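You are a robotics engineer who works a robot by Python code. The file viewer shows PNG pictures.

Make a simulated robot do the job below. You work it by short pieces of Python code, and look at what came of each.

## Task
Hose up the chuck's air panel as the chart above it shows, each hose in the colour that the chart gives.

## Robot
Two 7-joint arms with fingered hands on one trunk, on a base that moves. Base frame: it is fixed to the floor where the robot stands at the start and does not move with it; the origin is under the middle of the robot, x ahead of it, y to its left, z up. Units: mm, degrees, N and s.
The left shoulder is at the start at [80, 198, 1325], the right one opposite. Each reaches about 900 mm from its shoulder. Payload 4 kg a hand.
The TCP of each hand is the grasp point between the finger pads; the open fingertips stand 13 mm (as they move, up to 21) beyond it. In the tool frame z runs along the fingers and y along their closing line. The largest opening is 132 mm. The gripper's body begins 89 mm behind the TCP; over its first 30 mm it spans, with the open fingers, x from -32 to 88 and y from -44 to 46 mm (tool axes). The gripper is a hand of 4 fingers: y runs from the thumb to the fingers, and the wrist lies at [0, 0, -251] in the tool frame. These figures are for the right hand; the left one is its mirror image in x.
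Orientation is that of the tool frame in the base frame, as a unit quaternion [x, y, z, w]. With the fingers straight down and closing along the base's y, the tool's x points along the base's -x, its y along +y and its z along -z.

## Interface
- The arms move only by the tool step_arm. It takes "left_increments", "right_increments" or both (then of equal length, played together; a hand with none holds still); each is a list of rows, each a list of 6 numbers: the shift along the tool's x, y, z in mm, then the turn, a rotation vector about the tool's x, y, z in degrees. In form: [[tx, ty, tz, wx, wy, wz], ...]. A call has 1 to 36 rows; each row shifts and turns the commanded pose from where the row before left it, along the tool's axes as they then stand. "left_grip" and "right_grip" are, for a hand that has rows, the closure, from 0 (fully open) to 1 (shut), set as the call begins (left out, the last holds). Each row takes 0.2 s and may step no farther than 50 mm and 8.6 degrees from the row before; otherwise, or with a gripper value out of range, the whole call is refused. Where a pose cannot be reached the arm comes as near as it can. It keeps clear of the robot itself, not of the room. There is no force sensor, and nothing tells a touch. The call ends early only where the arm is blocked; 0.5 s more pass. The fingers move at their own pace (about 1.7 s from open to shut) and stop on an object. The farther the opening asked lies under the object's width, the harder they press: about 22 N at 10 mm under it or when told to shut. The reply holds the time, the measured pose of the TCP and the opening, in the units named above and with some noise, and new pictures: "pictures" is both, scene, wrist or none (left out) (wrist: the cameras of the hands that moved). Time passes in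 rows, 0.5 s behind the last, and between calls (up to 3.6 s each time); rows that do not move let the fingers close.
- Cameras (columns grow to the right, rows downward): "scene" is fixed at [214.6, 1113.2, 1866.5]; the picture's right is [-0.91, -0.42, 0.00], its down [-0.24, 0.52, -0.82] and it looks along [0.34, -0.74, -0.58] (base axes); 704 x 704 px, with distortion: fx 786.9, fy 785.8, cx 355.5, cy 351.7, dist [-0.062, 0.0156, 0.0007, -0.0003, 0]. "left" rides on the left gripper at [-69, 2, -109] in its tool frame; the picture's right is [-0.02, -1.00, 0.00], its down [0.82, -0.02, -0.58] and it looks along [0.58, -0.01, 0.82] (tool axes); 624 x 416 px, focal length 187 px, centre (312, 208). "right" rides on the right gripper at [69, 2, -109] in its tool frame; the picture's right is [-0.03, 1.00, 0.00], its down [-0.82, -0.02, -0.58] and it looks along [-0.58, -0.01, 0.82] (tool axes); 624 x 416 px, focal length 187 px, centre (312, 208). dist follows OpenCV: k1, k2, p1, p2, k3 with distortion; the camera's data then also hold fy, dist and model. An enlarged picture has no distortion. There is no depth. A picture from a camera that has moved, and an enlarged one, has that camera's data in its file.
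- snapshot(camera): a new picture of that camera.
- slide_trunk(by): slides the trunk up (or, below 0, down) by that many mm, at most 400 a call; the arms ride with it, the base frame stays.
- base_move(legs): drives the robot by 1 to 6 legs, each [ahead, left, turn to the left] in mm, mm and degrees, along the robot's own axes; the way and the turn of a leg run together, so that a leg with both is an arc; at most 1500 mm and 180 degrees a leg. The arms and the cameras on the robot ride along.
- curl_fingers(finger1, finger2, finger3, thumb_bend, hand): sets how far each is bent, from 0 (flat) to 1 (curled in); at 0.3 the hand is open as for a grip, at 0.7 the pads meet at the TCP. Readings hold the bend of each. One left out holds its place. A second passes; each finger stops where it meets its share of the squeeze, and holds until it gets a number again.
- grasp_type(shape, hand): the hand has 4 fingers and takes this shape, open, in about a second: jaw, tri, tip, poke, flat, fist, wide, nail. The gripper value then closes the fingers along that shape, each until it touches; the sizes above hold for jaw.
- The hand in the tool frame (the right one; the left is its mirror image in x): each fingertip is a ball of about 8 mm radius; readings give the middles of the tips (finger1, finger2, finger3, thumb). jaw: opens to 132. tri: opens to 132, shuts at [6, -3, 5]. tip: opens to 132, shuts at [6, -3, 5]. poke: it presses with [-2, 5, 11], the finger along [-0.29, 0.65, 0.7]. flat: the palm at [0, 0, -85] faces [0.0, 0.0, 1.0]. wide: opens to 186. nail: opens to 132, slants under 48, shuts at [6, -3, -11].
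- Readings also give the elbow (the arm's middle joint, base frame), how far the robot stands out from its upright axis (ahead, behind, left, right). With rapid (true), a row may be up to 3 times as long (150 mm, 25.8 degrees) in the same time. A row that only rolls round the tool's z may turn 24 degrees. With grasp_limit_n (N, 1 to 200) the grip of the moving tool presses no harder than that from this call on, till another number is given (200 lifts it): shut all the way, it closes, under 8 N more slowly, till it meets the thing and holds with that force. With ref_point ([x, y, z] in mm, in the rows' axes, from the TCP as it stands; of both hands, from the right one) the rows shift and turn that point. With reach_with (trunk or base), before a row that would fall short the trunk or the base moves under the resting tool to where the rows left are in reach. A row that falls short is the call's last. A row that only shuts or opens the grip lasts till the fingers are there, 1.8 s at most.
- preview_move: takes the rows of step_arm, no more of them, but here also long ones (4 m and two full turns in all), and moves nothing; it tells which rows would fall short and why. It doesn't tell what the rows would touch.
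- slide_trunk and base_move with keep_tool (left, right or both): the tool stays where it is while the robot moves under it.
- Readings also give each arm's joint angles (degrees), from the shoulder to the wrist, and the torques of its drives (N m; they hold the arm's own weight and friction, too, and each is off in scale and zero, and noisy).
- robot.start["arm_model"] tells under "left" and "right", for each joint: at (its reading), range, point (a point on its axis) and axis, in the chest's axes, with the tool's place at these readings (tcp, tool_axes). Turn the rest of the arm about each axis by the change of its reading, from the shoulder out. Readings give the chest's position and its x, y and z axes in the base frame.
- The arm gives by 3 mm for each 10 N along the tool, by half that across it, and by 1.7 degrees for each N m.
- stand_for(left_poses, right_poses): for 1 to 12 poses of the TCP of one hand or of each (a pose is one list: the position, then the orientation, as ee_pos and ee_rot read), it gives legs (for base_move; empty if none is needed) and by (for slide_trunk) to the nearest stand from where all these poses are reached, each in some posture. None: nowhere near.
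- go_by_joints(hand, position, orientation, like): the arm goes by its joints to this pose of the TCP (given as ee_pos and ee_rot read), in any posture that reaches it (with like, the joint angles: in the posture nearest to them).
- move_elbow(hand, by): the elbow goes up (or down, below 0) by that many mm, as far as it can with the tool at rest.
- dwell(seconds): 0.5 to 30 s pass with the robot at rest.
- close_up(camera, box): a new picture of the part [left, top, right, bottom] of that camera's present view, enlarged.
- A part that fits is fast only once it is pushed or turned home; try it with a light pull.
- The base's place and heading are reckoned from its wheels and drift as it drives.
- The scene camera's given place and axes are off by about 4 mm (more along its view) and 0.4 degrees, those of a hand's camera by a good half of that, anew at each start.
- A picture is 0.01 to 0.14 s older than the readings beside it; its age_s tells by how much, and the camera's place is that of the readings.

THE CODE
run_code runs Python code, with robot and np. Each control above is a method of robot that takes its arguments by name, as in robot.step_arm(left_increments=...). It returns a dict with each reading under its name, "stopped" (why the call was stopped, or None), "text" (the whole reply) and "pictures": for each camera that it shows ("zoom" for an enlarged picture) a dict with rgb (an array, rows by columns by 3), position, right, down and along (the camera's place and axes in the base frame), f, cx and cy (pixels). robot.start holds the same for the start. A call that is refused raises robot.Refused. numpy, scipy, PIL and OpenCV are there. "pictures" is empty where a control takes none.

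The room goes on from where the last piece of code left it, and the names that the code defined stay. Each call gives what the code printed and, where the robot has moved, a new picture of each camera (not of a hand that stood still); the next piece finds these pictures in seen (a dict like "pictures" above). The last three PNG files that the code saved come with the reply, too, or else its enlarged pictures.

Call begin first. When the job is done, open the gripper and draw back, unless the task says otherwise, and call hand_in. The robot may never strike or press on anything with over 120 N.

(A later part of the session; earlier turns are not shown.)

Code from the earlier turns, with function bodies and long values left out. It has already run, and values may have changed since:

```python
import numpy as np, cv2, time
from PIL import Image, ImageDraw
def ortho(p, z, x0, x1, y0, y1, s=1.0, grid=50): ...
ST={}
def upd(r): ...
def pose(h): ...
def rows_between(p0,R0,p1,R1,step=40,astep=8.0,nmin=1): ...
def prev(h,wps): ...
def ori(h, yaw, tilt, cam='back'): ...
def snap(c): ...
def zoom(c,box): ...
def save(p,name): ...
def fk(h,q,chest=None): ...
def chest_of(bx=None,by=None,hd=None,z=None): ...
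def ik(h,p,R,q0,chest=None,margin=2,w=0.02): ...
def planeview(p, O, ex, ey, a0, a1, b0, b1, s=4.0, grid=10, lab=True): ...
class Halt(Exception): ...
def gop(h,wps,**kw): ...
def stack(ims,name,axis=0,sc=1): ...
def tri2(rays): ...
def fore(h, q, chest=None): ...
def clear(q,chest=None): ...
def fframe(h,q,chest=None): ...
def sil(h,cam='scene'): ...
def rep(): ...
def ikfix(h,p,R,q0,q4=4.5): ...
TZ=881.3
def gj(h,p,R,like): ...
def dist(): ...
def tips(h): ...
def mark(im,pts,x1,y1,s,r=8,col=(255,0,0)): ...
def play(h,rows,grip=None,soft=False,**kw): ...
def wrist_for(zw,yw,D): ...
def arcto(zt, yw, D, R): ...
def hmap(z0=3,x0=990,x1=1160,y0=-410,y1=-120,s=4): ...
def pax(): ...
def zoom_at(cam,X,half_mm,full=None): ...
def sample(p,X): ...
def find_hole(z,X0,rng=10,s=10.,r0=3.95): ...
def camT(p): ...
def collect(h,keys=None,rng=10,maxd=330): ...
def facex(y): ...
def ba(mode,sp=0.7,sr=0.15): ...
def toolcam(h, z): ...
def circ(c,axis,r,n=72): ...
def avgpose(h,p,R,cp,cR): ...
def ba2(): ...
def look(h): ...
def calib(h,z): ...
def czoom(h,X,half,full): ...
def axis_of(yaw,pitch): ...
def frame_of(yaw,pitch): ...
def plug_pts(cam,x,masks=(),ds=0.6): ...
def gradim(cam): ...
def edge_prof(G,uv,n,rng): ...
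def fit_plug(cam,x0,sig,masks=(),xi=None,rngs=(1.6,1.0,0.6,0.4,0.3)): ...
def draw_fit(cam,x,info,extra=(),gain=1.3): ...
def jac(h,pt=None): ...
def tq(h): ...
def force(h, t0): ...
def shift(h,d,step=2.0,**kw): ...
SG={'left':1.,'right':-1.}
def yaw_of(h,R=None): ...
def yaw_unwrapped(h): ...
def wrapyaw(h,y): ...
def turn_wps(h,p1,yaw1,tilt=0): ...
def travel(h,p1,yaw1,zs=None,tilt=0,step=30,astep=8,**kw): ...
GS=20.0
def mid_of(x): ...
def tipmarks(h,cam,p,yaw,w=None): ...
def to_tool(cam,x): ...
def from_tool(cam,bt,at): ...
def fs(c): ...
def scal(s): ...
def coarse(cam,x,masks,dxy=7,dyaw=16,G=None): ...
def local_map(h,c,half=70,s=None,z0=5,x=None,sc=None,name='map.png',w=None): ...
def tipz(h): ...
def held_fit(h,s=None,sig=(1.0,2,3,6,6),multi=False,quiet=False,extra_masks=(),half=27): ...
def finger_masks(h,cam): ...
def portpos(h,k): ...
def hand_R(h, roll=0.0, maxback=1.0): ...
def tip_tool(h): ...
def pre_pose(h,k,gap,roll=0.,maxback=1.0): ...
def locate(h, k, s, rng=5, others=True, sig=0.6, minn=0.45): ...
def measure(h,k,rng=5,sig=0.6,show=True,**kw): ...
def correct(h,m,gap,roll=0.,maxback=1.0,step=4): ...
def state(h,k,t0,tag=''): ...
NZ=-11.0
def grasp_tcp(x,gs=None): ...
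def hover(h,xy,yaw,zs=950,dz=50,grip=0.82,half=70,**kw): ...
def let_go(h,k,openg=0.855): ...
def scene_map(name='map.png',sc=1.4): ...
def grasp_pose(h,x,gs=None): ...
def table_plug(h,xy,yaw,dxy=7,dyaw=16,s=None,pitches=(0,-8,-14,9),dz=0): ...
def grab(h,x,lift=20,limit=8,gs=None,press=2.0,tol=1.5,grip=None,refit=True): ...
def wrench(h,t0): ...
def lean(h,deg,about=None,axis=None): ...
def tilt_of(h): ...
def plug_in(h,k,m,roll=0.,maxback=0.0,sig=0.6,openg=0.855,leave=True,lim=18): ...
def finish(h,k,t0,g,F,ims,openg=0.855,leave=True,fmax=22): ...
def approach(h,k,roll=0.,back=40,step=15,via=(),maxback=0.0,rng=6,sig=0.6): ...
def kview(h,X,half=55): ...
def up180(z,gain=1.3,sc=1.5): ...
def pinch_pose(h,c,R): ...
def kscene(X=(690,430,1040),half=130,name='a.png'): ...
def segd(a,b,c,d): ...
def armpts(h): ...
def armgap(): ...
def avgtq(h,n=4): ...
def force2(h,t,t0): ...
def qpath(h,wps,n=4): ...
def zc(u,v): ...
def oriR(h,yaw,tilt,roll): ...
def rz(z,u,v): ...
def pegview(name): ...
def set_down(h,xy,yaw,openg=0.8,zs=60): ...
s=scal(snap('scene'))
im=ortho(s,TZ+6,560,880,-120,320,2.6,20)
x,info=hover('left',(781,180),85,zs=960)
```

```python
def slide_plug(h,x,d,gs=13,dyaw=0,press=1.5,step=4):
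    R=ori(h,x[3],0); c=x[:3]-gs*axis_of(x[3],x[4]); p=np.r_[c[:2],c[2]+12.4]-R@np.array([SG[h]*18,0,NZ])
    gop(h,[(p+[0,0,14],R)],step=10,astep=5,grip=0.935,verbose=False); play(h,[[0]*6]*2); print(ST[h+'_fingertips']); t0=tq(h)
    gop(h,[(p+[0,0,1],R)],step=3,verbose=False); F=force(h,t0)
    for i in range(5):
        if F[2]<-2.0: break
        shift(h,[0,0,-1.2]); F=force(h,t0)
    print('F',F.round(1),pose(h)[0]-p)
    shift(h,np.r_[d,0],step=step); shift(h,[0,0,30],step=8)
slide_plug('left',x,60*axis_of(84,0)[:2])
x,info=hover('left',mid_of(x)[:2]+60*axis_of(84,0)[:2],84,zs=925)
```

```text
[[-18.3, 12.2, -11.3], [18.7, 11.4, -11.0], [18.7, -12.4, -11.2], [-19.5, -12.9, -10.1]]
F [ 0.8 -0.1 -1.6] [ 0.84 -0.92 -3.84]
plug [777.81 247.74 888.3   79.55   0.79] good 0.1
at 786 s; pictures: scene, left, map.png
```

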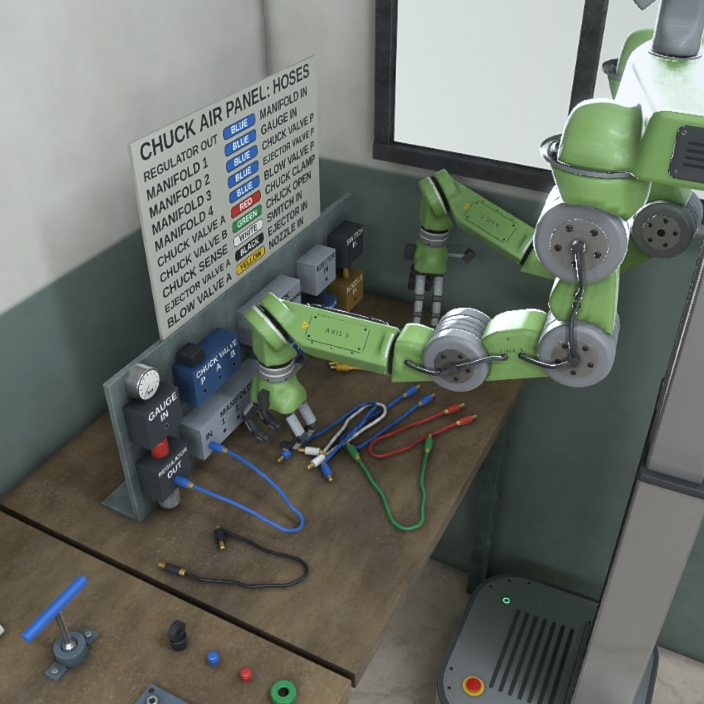

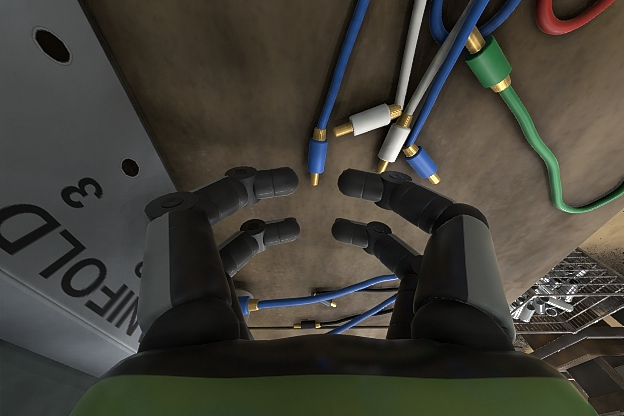

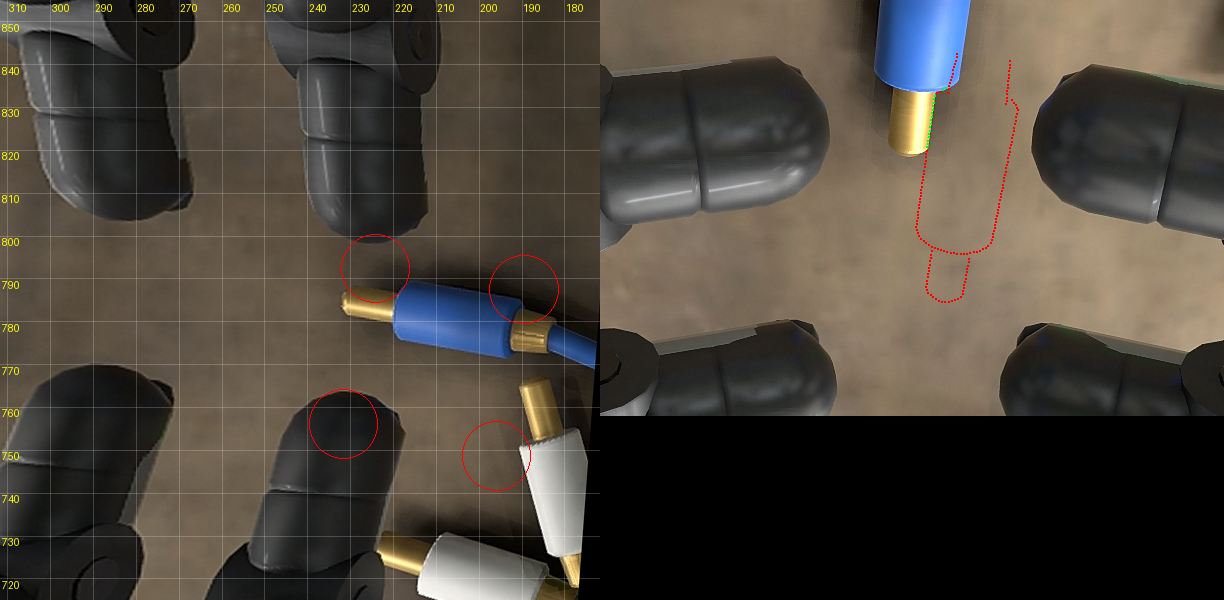

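```python
x,info,z=table_plug('left',(781,205),82); print(x,info['good'])
def rough_grab(h,x,gs=10,dz=2.5,pair=-1,limit=10,grip=0.84,lift=25):
    R=ori(h,x[3],0); c=x[:3]-gs*axis_of(x[3],x[4]); c=c+[0,0,dz]; p=c-R@np.array([pair*SG[h]*18,0,NZ])
    gop(h,[(p+[0,0,22],R)],step=10,astep=4,verbose=False,grip=grip); s=look(h); t0=tq(h)
    play(h,rows_between(s['p'],s['R'],p+[0,0,14],R,5,3)+rows_between(p+[0,0,14],R,p,R,3)); s=look(h); print('down',s['p']-p,force(h,t0).round(1))
    i1=Image.fromarray(czoom(h,c,40,s)['rgb'])
    play(h,[[0]*6]*6,grip=1.0,grasp_limit_n=limit); shift(h,[0,0,lift],step=5); print(ST[h+'_fingertips'])
    s=look(h); stack([i1,Image.fromarray(czoom(h,c+[0,0,lift],40,s)['rgb'])],'fit.png',1)
if info['good']>0.6: rough_grab('left',x,gs=11)
```

```text
[782.77 216.24 888.07  80.01  -0.39] 0.78
down [-0.46 -0.64  0.68] [-0.1  0.  -0.4]
[[-17.9, 11.7, -11.2], [18.4, 5.7, -13.1], [18.0, -6.3, -12.1], [-18.1, -11.8, -11.0]]
at 792 s; pictures: scene, left, fit.png
```

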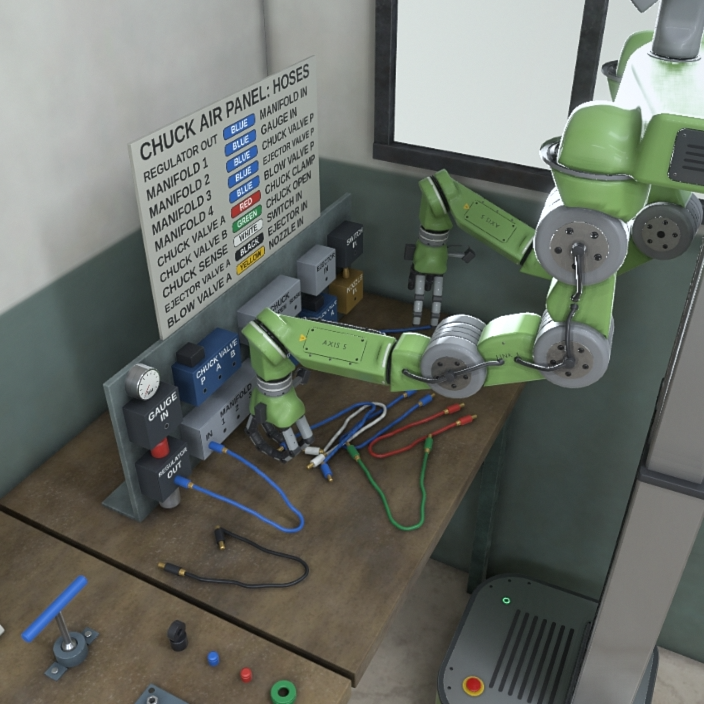

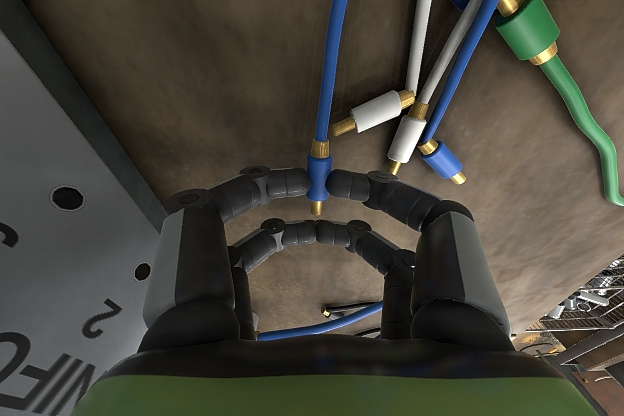

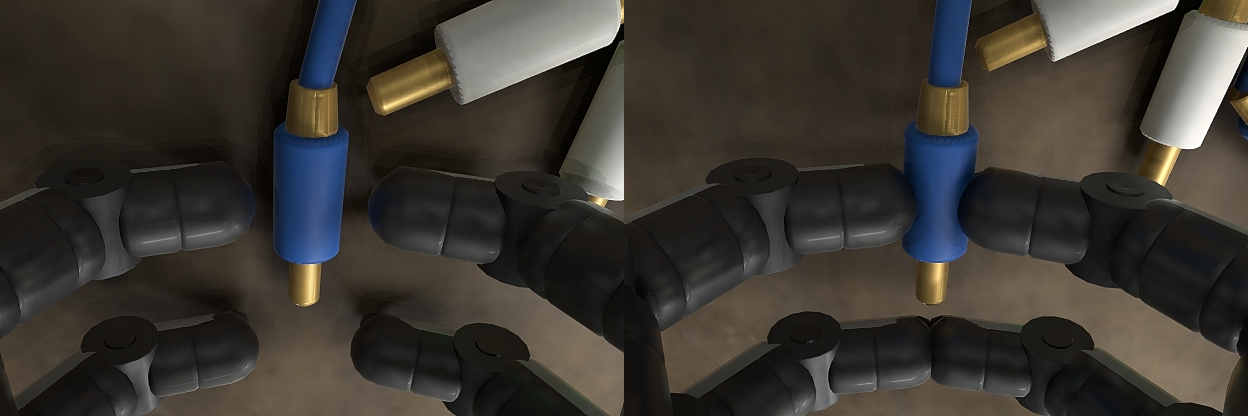

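```python
w=[(np.array([770,190,1000.]),ori('left',60,5)),(np.array([755,140,1110.]),ori('left',20,20)),(np.array([760,130,1230.]),ori('left',-15,38)),(np.array([750,170,1320.]),ori('left',-30,46))]
w2=[(np.array([700,300,1325.]),ori('left',-35,46)),(np.array([640,370,1325.]),ori('left',-30,48))]
print(qpath('left',w+w2,2))
gop('left',w,step=10,astep=5); upd(robot.dwell(seconds=2.0)); print(ST['left_fingertips'])
kscene((720,170,1050),half=130)
```

```text
[[   2.36  -10.22   68.25   39.27   37.89 -118.47   17.98    0.  ]
 [  -1.05  -15.13   76.28   42.72   40.45 -126.71   15.61    0.  ]
 [  -6.67  -24.15   81.84   55.89   39.07 -130.84    2.25    0.  ]
 [ -11.45  -30.28   84.57   68.75   38.7  -133.8   -12.91    0.  ]
 [  -8.49  -33.73   84.45   82.82   43.97 -132.28  -31.79    0.01]
 [  -2.14  -33.56   85.55   90.25   56.26 -132.25  -49.2     0.  ]
 [   7.43  -34.06   92.77   87.47   71.6  -136.41  -54.95    0.01]
 [  17.15  -25.5    93.     84.73   94.36 -147.68  -51.55    0.01]
 [  32.56  -23.03   93.     81.66  119.54 -162.    -46.49    0.02]
 [  46.39  -22.15   93.     76.04  129.31 -162.    -56.31   17.12]
 [  55.31  -25.18   93.     77.86  133.78 -162.    -59.24   24.62]
 [  63.93  -26.64   93.     77.57  137.64 -162.    -62.5    32.03]]
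left at [ 747.9  168.5 1320.9] err [-2.1 -1.5  0.9] [-0.1  -0.04  0.24] w 3.8 q [16.9, -25.9, 94.8, 83.9, 94.8, -148.5, -50.4]
[[-17.9, 11.7, -11.2], [18.4, 5.7, -13.1], [18.0, -6.3, -12.1], [-17.7, -10.9, -11.5]]
at 804 s; pictures: scene, left, a.png
```

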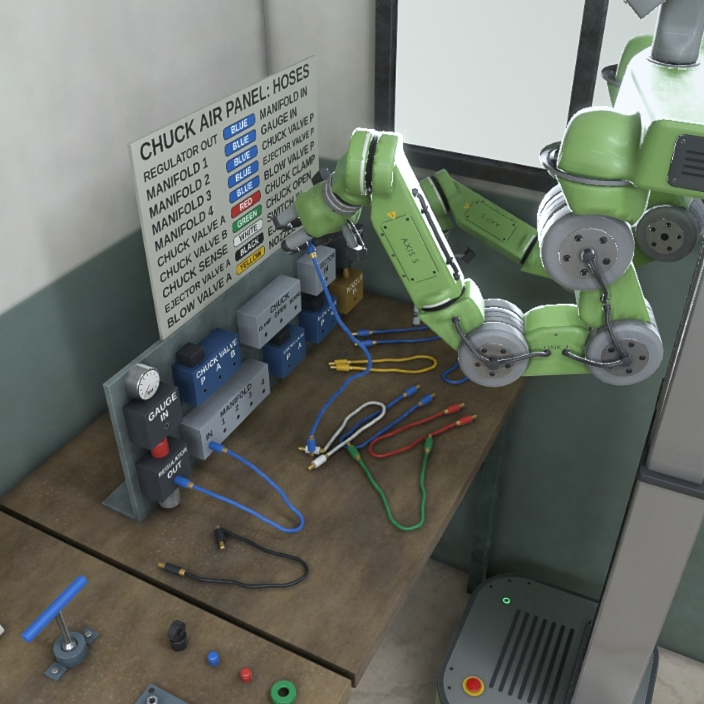

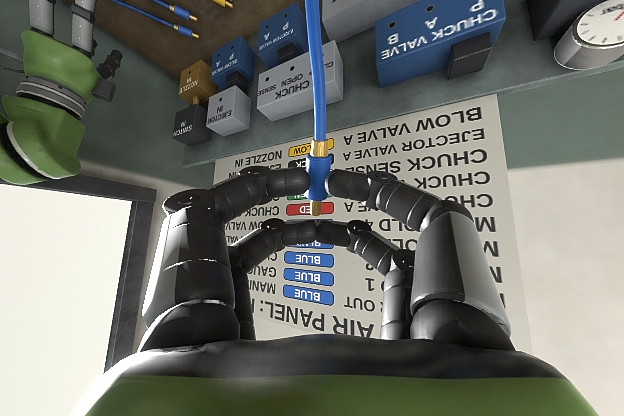

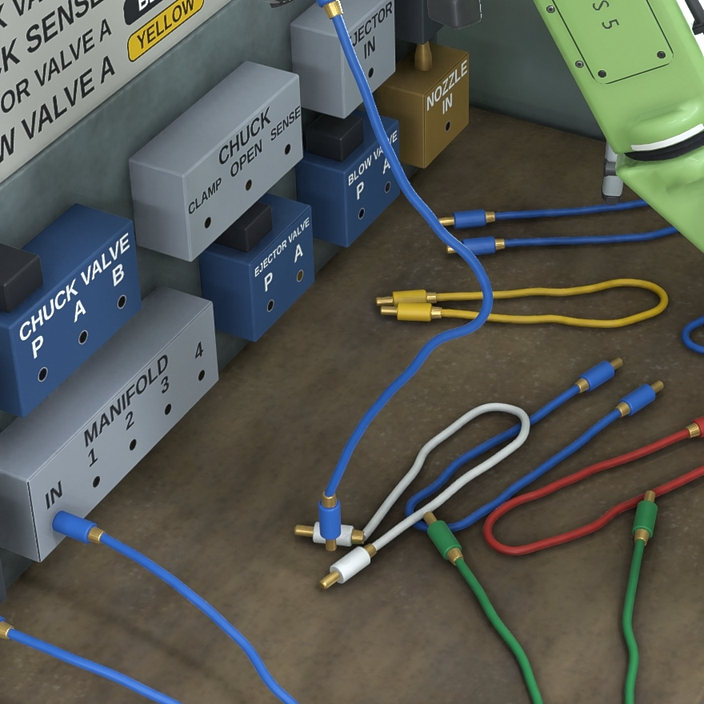

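```python
q0=np.array(ST['left_joint angles'])
for P in [(670,290,1295),(650,310,1295),(640,340,1295),(630,380,1295)]:
    best=[]
    for yw in (-45,-30,-15,0,15):
        for tl in (30,38,46,54):
            q,e=ik('left',np.array(P,float),ori('left',yw,tl),q0)
            if e<0.5: best.append((round(q[1],1),yw,tl,q.round(0)))
    best.sort(key=lambda v:-v[0]); print(P,best[:2])
```

```text
(670, 290, 1295) [(np.float64(-34.7), 15, 54, array([  22.,  -35.,   69.,  129.,   60., -141.,  -38.])), (np.float64(-38.0), -30, 54, array([  53.,  -38.,   92.,   89.,  125., -152.,  -67.]))]
(650, 310, 1295) [(np.float64(-37.4), -30, 54, array([  59.,  -37.,   93.,   88.,  136., -160.,  -61.])), (np.float64(-37.5), 15, 54, array([  32.,  -38.,   69.,  131.,   69., -141.,  -41.]))]
(640, 340, 1295) [(np.float64(-38.5), 15, 54, array([  44.,  -39.,   72.,  127.,   78., -139.,  -46.])), (np.float64(-41.0), -15, 54, array([  63.,  -41.,   89.,   98.,  120., -149.,  -65.]))]
(630, 380, 1295) [(np.float64(-37.0), -15, 54, array([  69.,  -37.,   93.,   88.,  125., -152.,  -67.])), (np.float64(-38.0), 15, 54, array([  56.,  -38.,   75.,  120.,   86., -138.,  -52.]))]
at 804 s; pictures: none, as the robot has not moved
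```

```python
w=[(np.array([795,215,1320.]),ori('left',-28,44))]
w2=[(np.array([790,225,1250.]),ori('left',-25,38)),(np.array([750,290,1195.]),ori('left',-10,26)),(np.array([700,350,1090.]),ori('left',20,8)),(np.array([640,385,980.]),ori('left',55,0)),(np.array([585,385,905.]),ori('left',85,0))]
print(qpath('left',w+w2,2))
gop('left',w,step=8,astep=4); upd(robot.dwell(seconds=3.0))
kscene((740,250,950),half=90)
```

```text
[[  19.2   -17.88   92.16   76.91   95.01 -148.4   -52.11    0.  ]
 [  21.    -10.1    89.01   70.54   94.31 -147.85  -54.24    0.  ]
 [  20.22  -12.83   85.51   74.07   90.51 -147.42  -55.55    0.  ]
 [  19.41  -14.74   81.4    77.25   86.29 -146.44  -57.16    0.  ]
 [  21.16  -19.11   83.72   76.57   83.29 -150.3   -52.48    0.  ]
 [  22.92  -22.11   84.85   75.28   79.67 -153.38  -48.48    0.  ]
 [  23.74  -24.61   83.38   72.25   72.01 -153.77  -39.07    0.  ]
 [  25.56  -23.78   80.73   65.9    65.56 -153.48  -29.78    0.  ]
 [  29.36  -25.99   74.89   67.08   58.8  -146.27  -22.43    0.  ]
 [  34.    -26.12   69.05   65.42   53.17 -138.89  -15.23    0.  ]
 [  36.52  -30.49   65.26   68.92   47.36 -130.51   -8.55    0.  ]
 [  39.37  -33.82   61.38   70.91   42.1  -122.03   -1.67    0.  ]]
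left at [ 797.4  215.8 1320.4] err [2.4 0.8 0.4] [-0.1  -0.17  0.02] w 3.8 q [21.0, -9.9, 88.2, 71.7, 94.9, -148.4, -53.6]
at 810 s; pictures: scene, left, a.png
```

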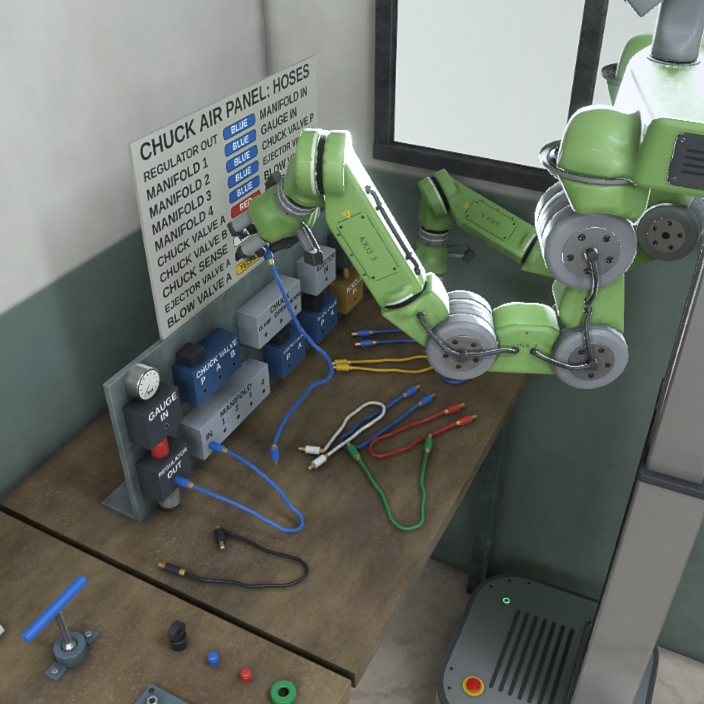

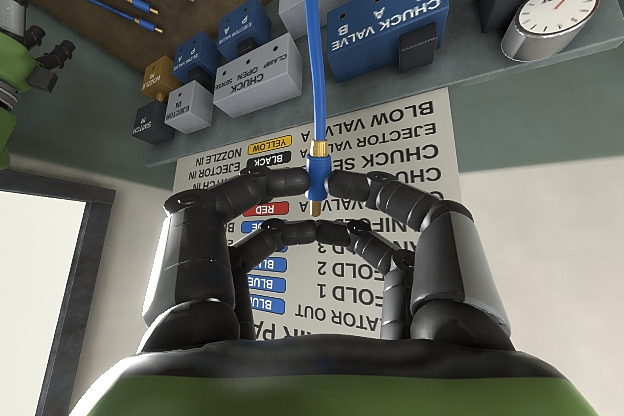

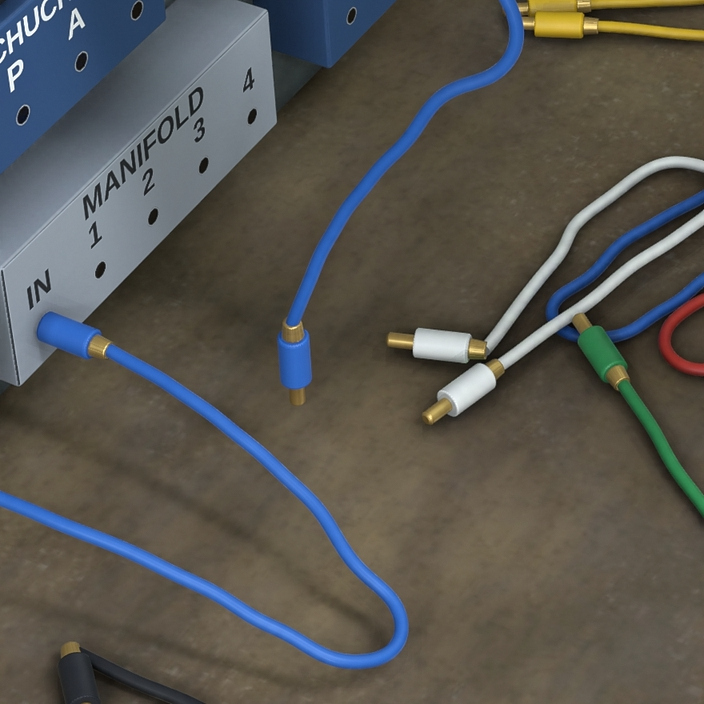

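```python
w2=[(np.array([797,205,1275.]),ori('left',-25,40)),(np.array([780,225,1235.]),ori('left',-20,35)),(np.array([745,285,1190.]),ori('left',-5,24)),(np.array([700,345,1090.]),ori('left',25,8)),(np.array([640,380,985.]),ori('left',65,0))]
gop('left',w2,step=9,astep=4); upd(robot.dwell(seconds=1.0))
kscene((680,280,920),half=110)
```

```text
left at [638.9 381.4 986.3] err [-1.1  1.4  1.3] [ 0.29  0.18 -0.32] w 3.5 q [33.4, -29.6, 74.0, 61.9, 50.1, -135.1, -7.7]
at 822 s; pictures: scene, left, a.png
```

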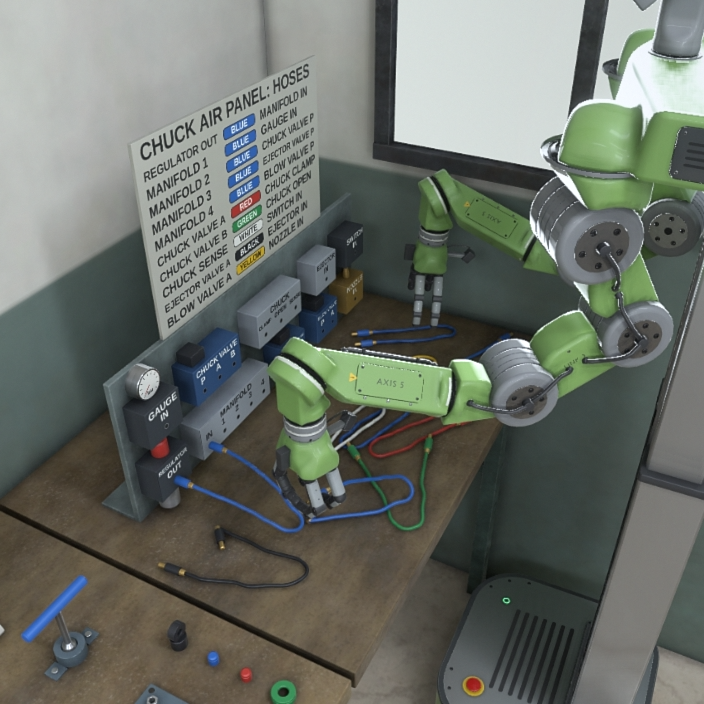

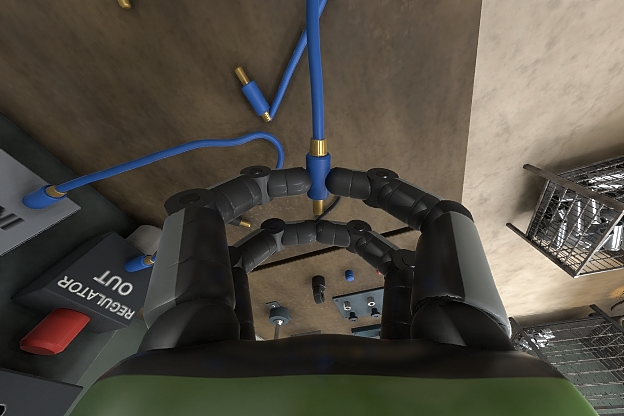

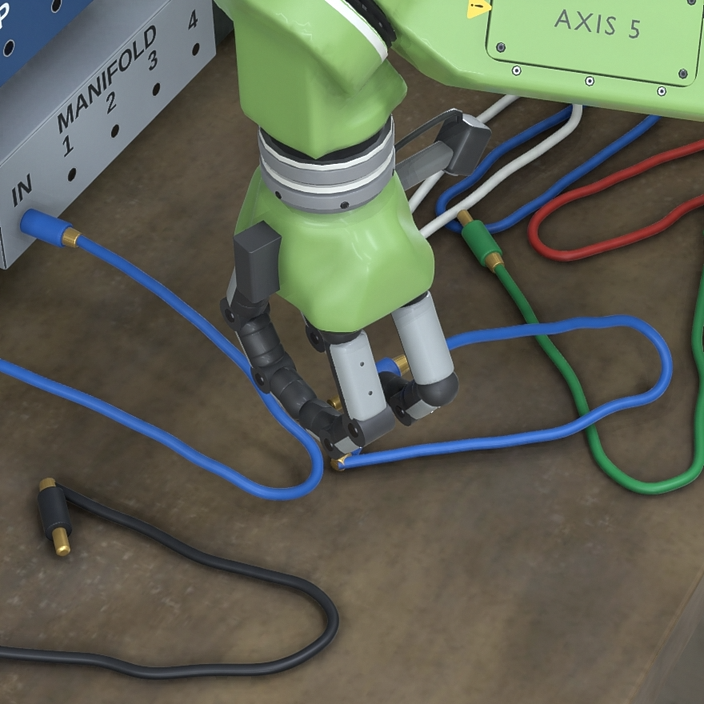

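```python
h='left'; R=ori(h,70,0); p=np.array([606,398,TZ+7.3+NZ+4.5])
print(qpath(h,[(p,R)],1))
gop(h,[(p+[0,0,25],R)],step=10,astep=4); t0=tq(h); gop(h,[(p,R)],step=5); print(force(h,t0))
play(h,[[0]*6]*4,grip=0.82); shift(h,[0,0,30],step=8)
x,info=hover(h,p[:2]-20*axis_of(70,0)[:2],70,zs=920)
```

```text
[[  38.94  -27.2    58.43   61.82   37.54 -113.86  -20.79    0.01]]
left at [606.4 398.6 905.4] err [ 0.4  0.6 -1.7] [ 0.07 -0.09  0.37] w 3.6 q [38.9, -29.2, 61.4, 64.6, 40.4, -119.2, -17.5]
left at [604.7 397.3 884. ] err [-1.3 -0.7  1.9] [ 0.03  0.16 -0.2 ] w 3.5 q [38.8, -27.5, 57.9, 63.4, 38.0, -114.9, -20.3]
[-0.1  -0.11  0.31]
plug [602.59 392.1  886.72  80.73  -8.49] good 0.62
at 831 s; pictures: scene, left, map.png
```

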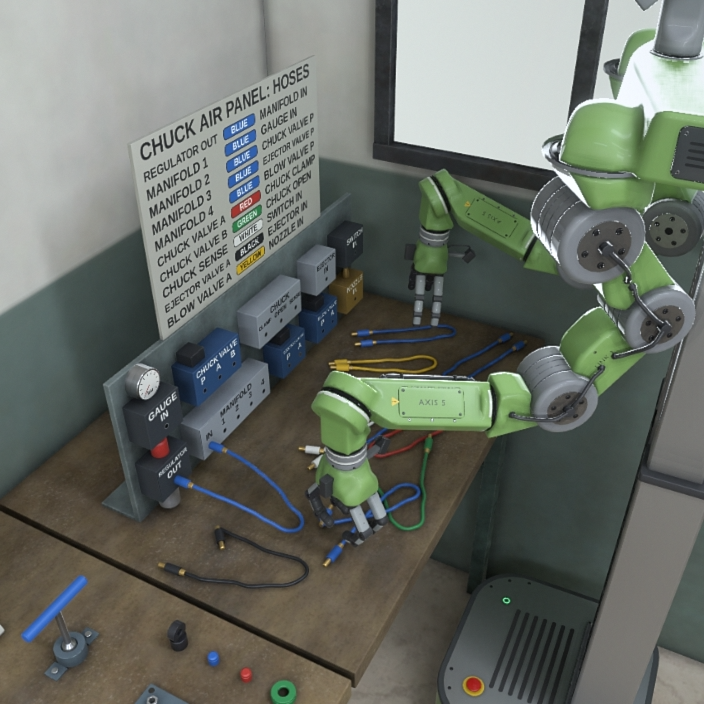

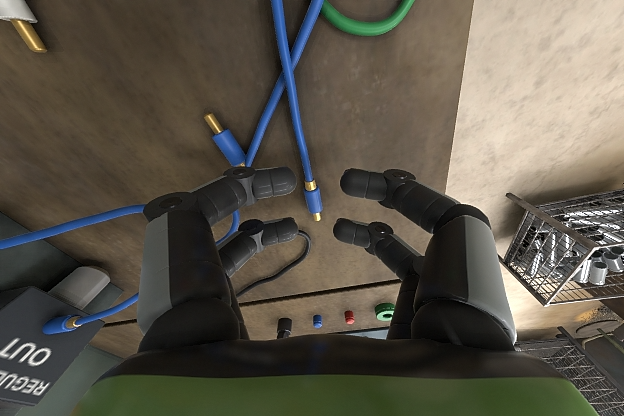

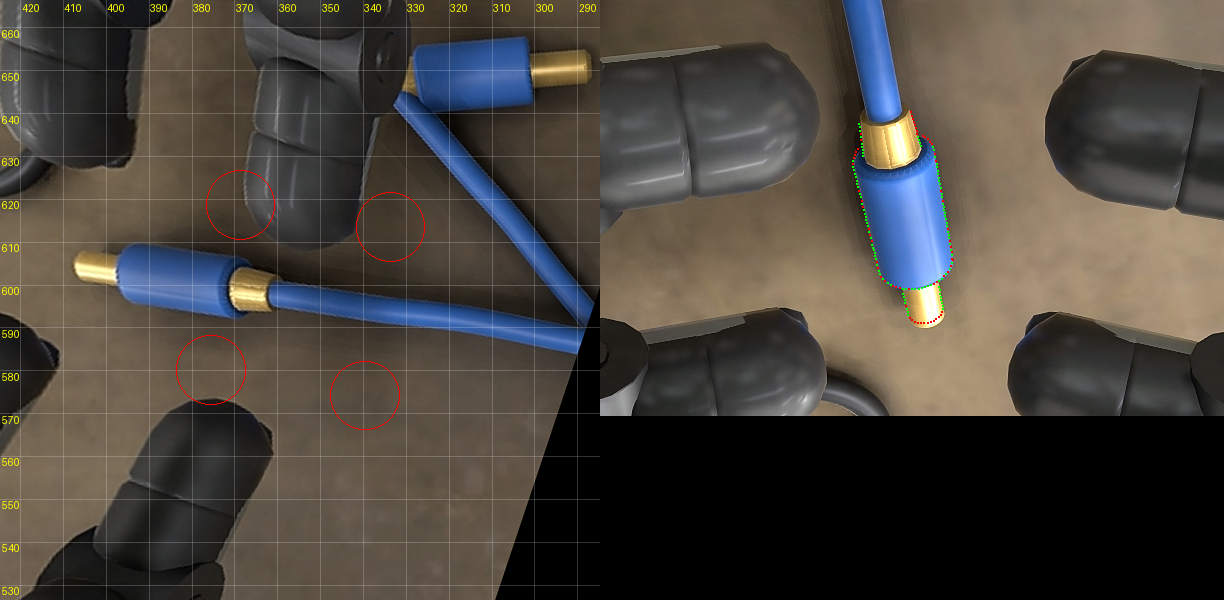

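```python
grab(h,x,limit=8,grip=0.835)
```

```text
refit [601.85 392.99 887.13  81.17  -4.5 ] 0.84
down [ 1.68 -1.22 -0.43] F [ 0.6  0.2 -4.3]
held: shoulder [ 37.86   0.54 -13.59] yaw -1.0 pitch 3.7 good 0.85 tips [  8.   12.8 -12.8  -9.2]
held: shoulder [ 38.     0.56 -13.39] yaw -1.1 pitch 3.6 good 0.81 tips [  8.   12.8 -12.8  -9.2]
[[-17.9, 8.0, -9.4], [17.9, 12.8, -12.4], [17.9, -12.8, -12.5], [-19.2, -9.2, -10.3]]
at 837 s; pictures: scene, left, fit.png
```

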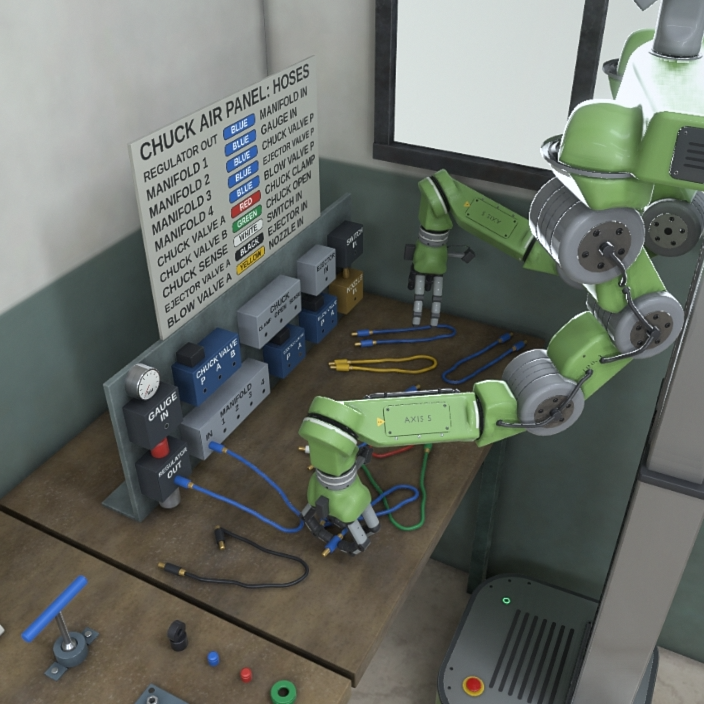

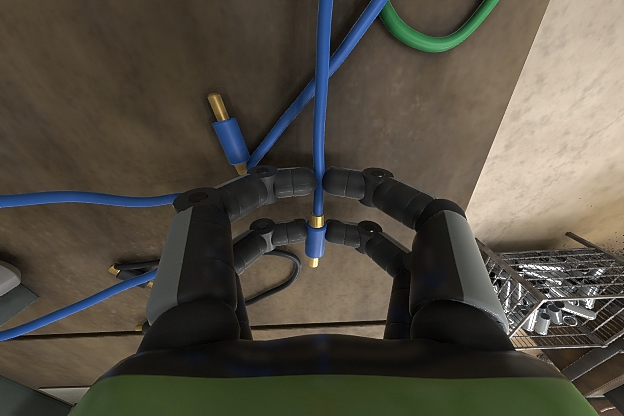

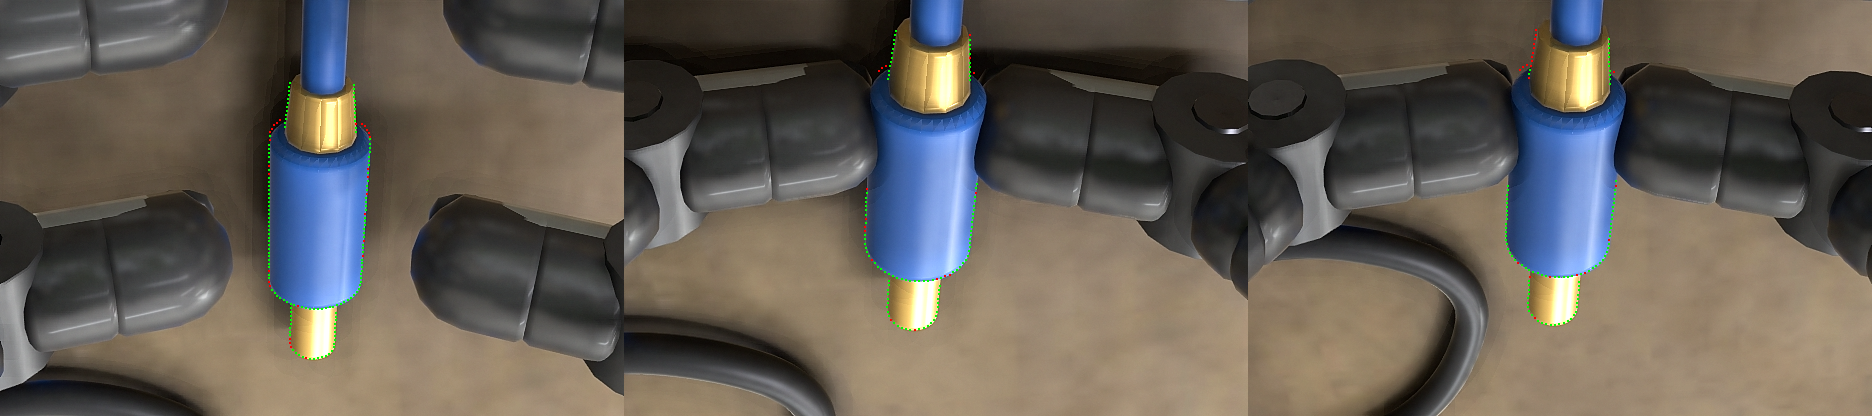

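```python
w=[(np.array([620,350,975.]),ori(h,60,0)),(np.array([680,260,985.]),ori(h,20,0)),(np.array([750,215,975.]),ori(h,-3,0))]
print(qpath(h,w,1))
gop(h,w,step=12,astep=6); upd(robot.dwell(seconds=0.5))
kscene((680,250,920),half=100)
```

```text
[[  30.92  -37.66   75.13   67.33   48.6  -132.4   -11.7     0.  ]
 [  13.24  -30.42   71.97   65.56   51.48 -136.56  -31.14    0.  ]
 [   5.1   -12.24   61.05   56.6    49.34 -133.49  -48.14    0.  ]]
left at [751.8 213.8 975. ] err [ 1.8 -1.2  0. ] [ 0.23 -0.12  0.14] w 4.6 q [4.6, -13.2, 62.9, 55.9, 49.1, -133.4, -47.6]
at 844 s; pictures: scene, left, a.png
```

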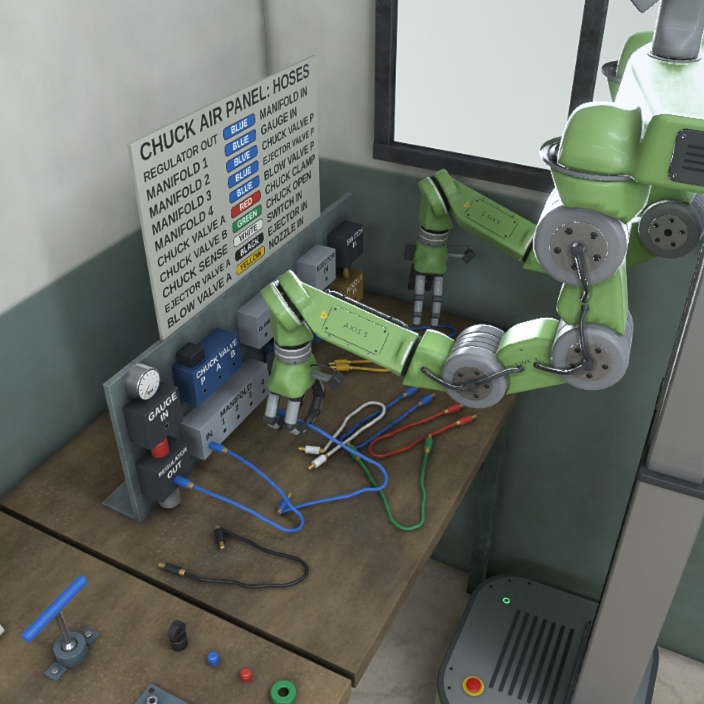

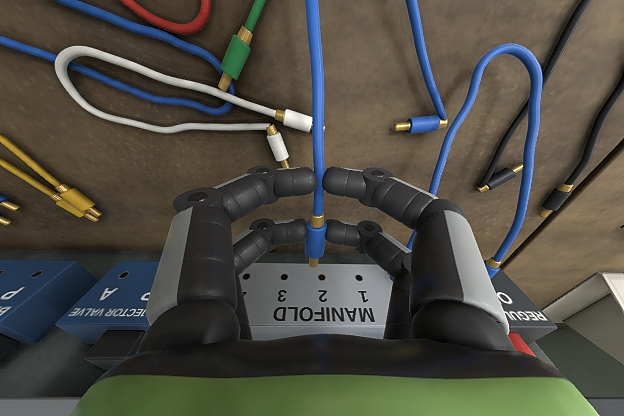

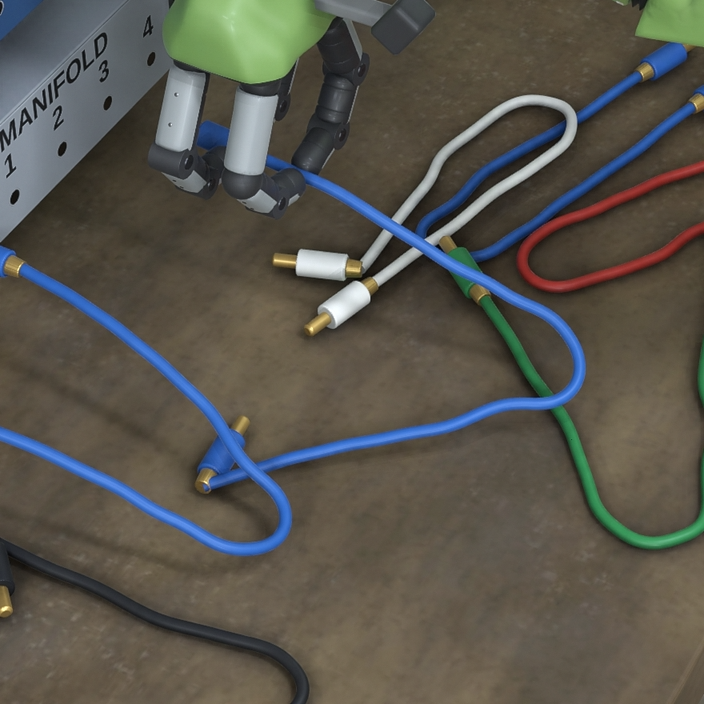

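```python
p,R=pre_pose(h,'M1',22,0,0); print(p)
m=approach(h,'M1',via=[(np.array([775,235,958.]),R)],back=10)
kscene((780,280,930),half=80)
```

```text
[796.69 264.92 940.79]
held: shoulder [ 37.54   0.65 -13.78] yaw -1.2 pitch 3.6 good 0.82 tips [  8.   12.8 -12.3  -9.2]
M1 gap 24.4 left 0.30 up 0.96 yaw -0.1 pitch 3.3 seen [('M1', np.float64(1.0), np.float64(4.0)), ('M2', np.float64(1.0), np.float64(4.0))] shift [-0.25  0.19 -0.27]
at 846 s; pictures: scene, left, fit.png, a.png
```

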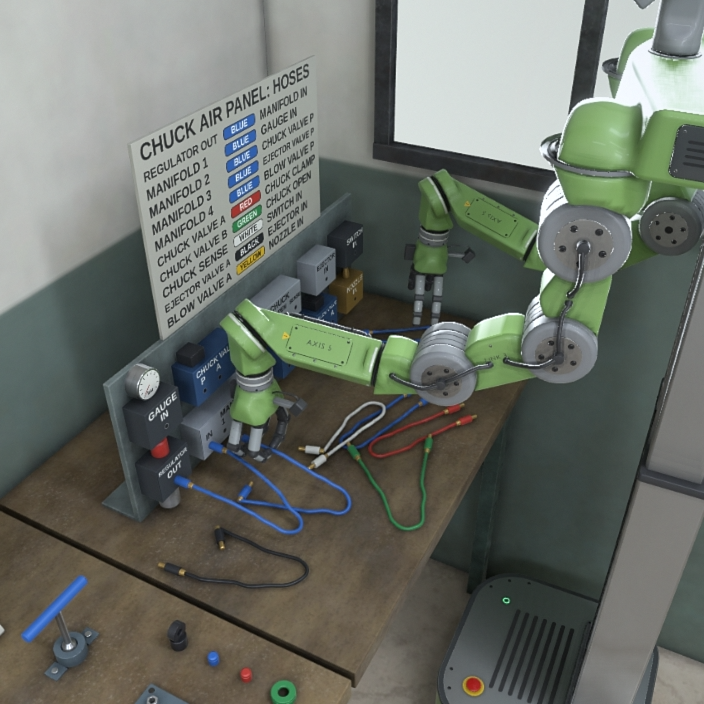

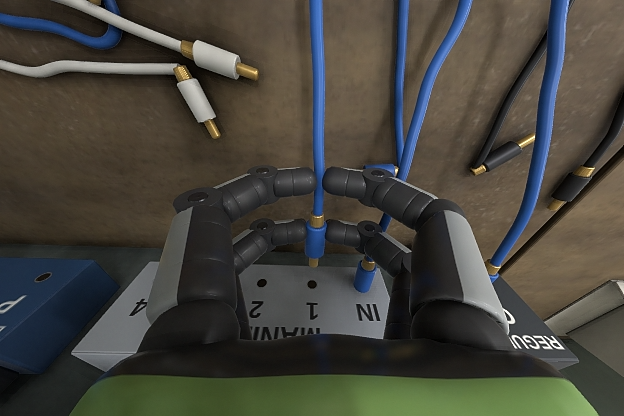

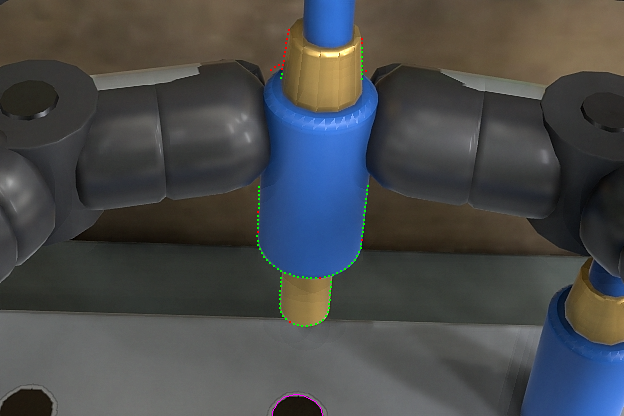

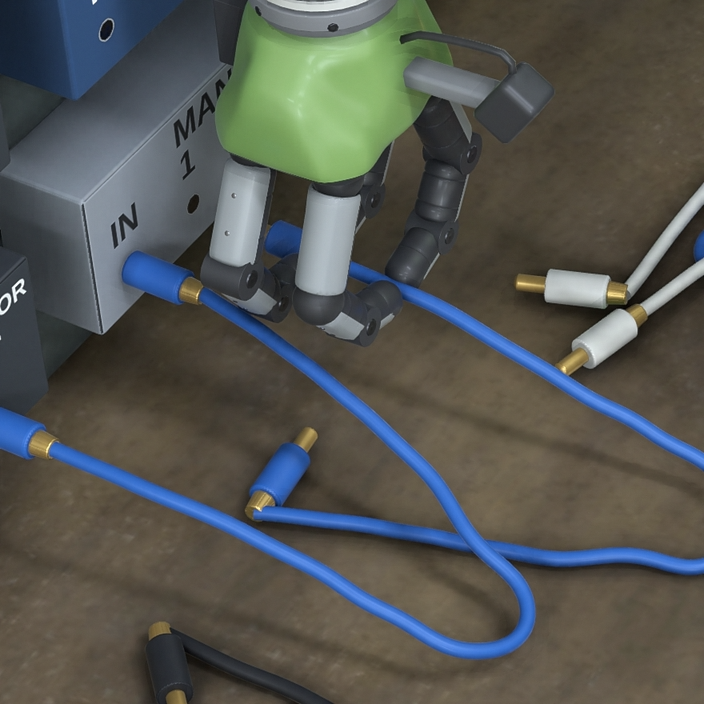

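```python
s=look(h); z=czoom(h,s['p']+s['R']@np.array([18,-30,-16.]),22,s); save(Image.fromarray(np.clip(z['rgb']*1.8,0,255).astype(np.uint8)),'a.png')
im=planeview(z,s['p']+s['R']@np.array([10,0,0.]),s['R'][:,1],s['R'][:,2],-65,5,-50,5,s=12,grid=5); im.save('b.png')
print(s['R'])
```

```text
[[ 1.   -0.03 -0.  ]
 [-0.03 -1.    0.  ]
 [-0.   -0.   -1.  ]]
at 846 s; pictures: a.png, b.png
```

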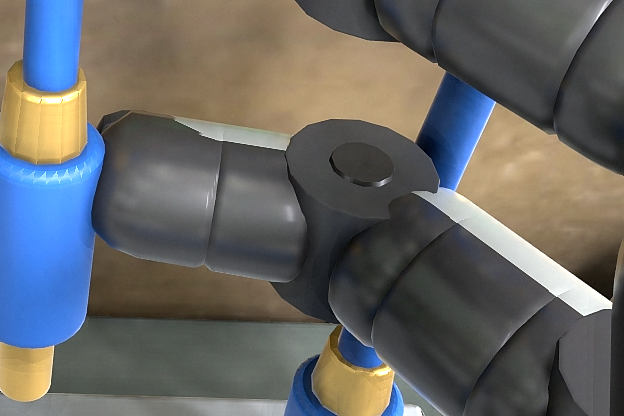

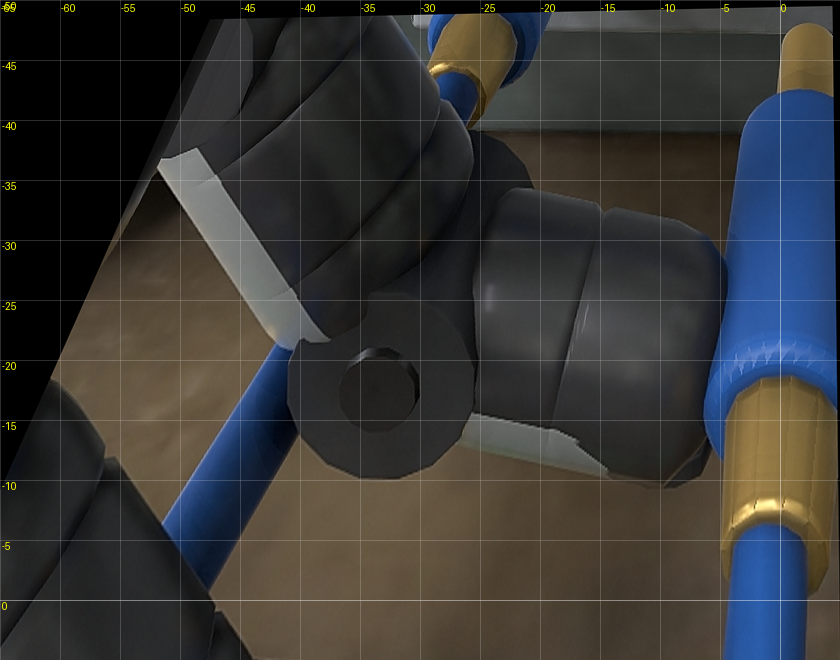

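```python
p,R=pre_pose(h,'M1',22,14,0); p2,_=pre_pose(h,'M1',-14,14,0)
print(qpath(h,[(p,R),(p2,R)],1)); print(prev(h,[(p,R),(p2,R)])[:100])
correct(h,m,20,14,0.0); m=measure(h,'M1'); save(m['im'],'fit.png')
```

```text
[[   3.78    1.38   47.08   49.92   26.47 -119.23  -56.03    0.  ]
 [   3.35   11.72   40.87   43.1    24.45 -115.48  -57.04    0.  ]]
every row is in reach
left fingertips at the last pose, as now bent (base frame): [[815.0, 256.0, 94
held: shoulder [ 37.41   0.67 -13.88] yaw -2.0 pitch 3.6 good 0.74 tips [  8.   12.8 -12.3  -9.2]
M1 gap 19.8 left 0.64 up -0.31 yaw -0.8 pitch 3.5 seen [('M1', np.float64(1.0), np.float64(4.02)), ('M2', np.float64(1.0), np.float64(4.02))] shift [-0.8  -0.09  0.56]
at 848 s; pictures: scene, left, fit.png
```

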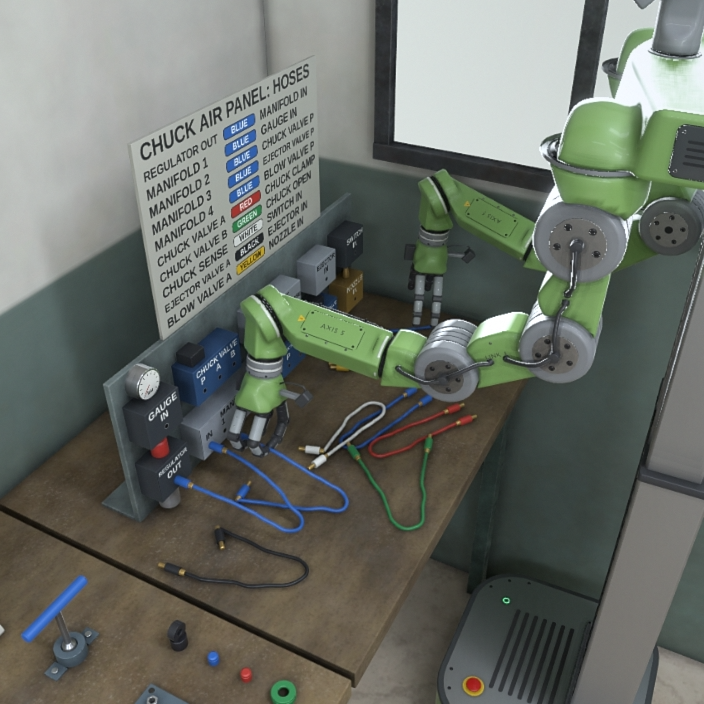

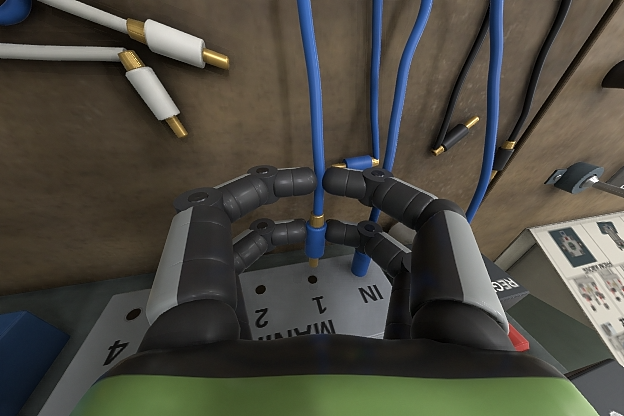

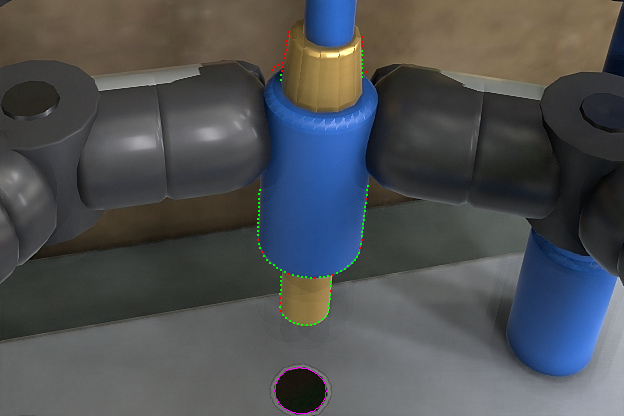

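```python
plug_in(h,'M1',m,roll=14,openg=0.86)
```

```text
held: shoulder [ 37.48   0.67 -13.82] yaw -2.0 pitch 3.8 good 0.78 tips [  8.   12.8 -12.3  -9.2]
M1 gap 8.9 left 0.29 up 0.83 yaw -0.9 pitch 3.7 seen [('M1', np.float64(1.0), np.float64(3.99)), ('M2', np.float64(1.0), np.float64(3.99))] shift [ 0.07 -0.45  0.2 ]
entered to face 10.4 in hand [ 36.8   1.1 -13.4] pitch -2.2 F [ 5.5  1.6 -0.1] good 0.68
in to face 6.5 in hand [ 36.5   1.  -13.2] pitch 1.6 F [9.1 1.3 0.3] good 0.61
push to face 5.2 in hand [ 36.4   1.  -13.3] pitch 1.4 F [11.8  0.9  0. ] good 0.67
push to face 5.0 in hand [ 36.3   1.  -13.4] pitch 2.1 F [13.6  1.6 -1. ] good 0.65
push to face 6.1 in hand [ 36.1   1.2 -13.6] pitch 1.7 F [16.8  1.4 -0.8] good 0.64
push to face 5.1 in hand [ 35.9   1.1 -13.7] pitch 2.4 F [18.5  2.4 -1.3] good 0.62
push to face 0.1 in hand [ 35.8   1.2 -13.4] pitch 0.9 F [16.7  2.1 -0.8] good 0.62
push to face 0.0 in hand [ 35.8   1.1 -13.2] pitch -1.2 F [18.9  1.7 -1.3] good 0.68
ease to face 1.2 in hand [ 36.3   1.1 -13. ] pitch -2.2 F [4.5 2.1 0.2] good 0.67
pull to face 1.3 in hand [ 36.6   1.3 -12.9] pitch -1.9 F [-1.5  0.1  2.4] good 0.66
pull to face 0.1 in hand [ 36.8   1.2 -12.7] pitch -1.9 F [-3.9 -0.3  1.5] good 0.66
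rest to face 0.2 in hand [ 37.    1.1 -12.6] pitch -1.9 F [ 0.3  1.5 -1. ] good 0.68
seated M1 [-0.   0.4 -0.8 -0.1 -1.2] 0.61
at 866 s; pictures: scene, left, fit.png
```

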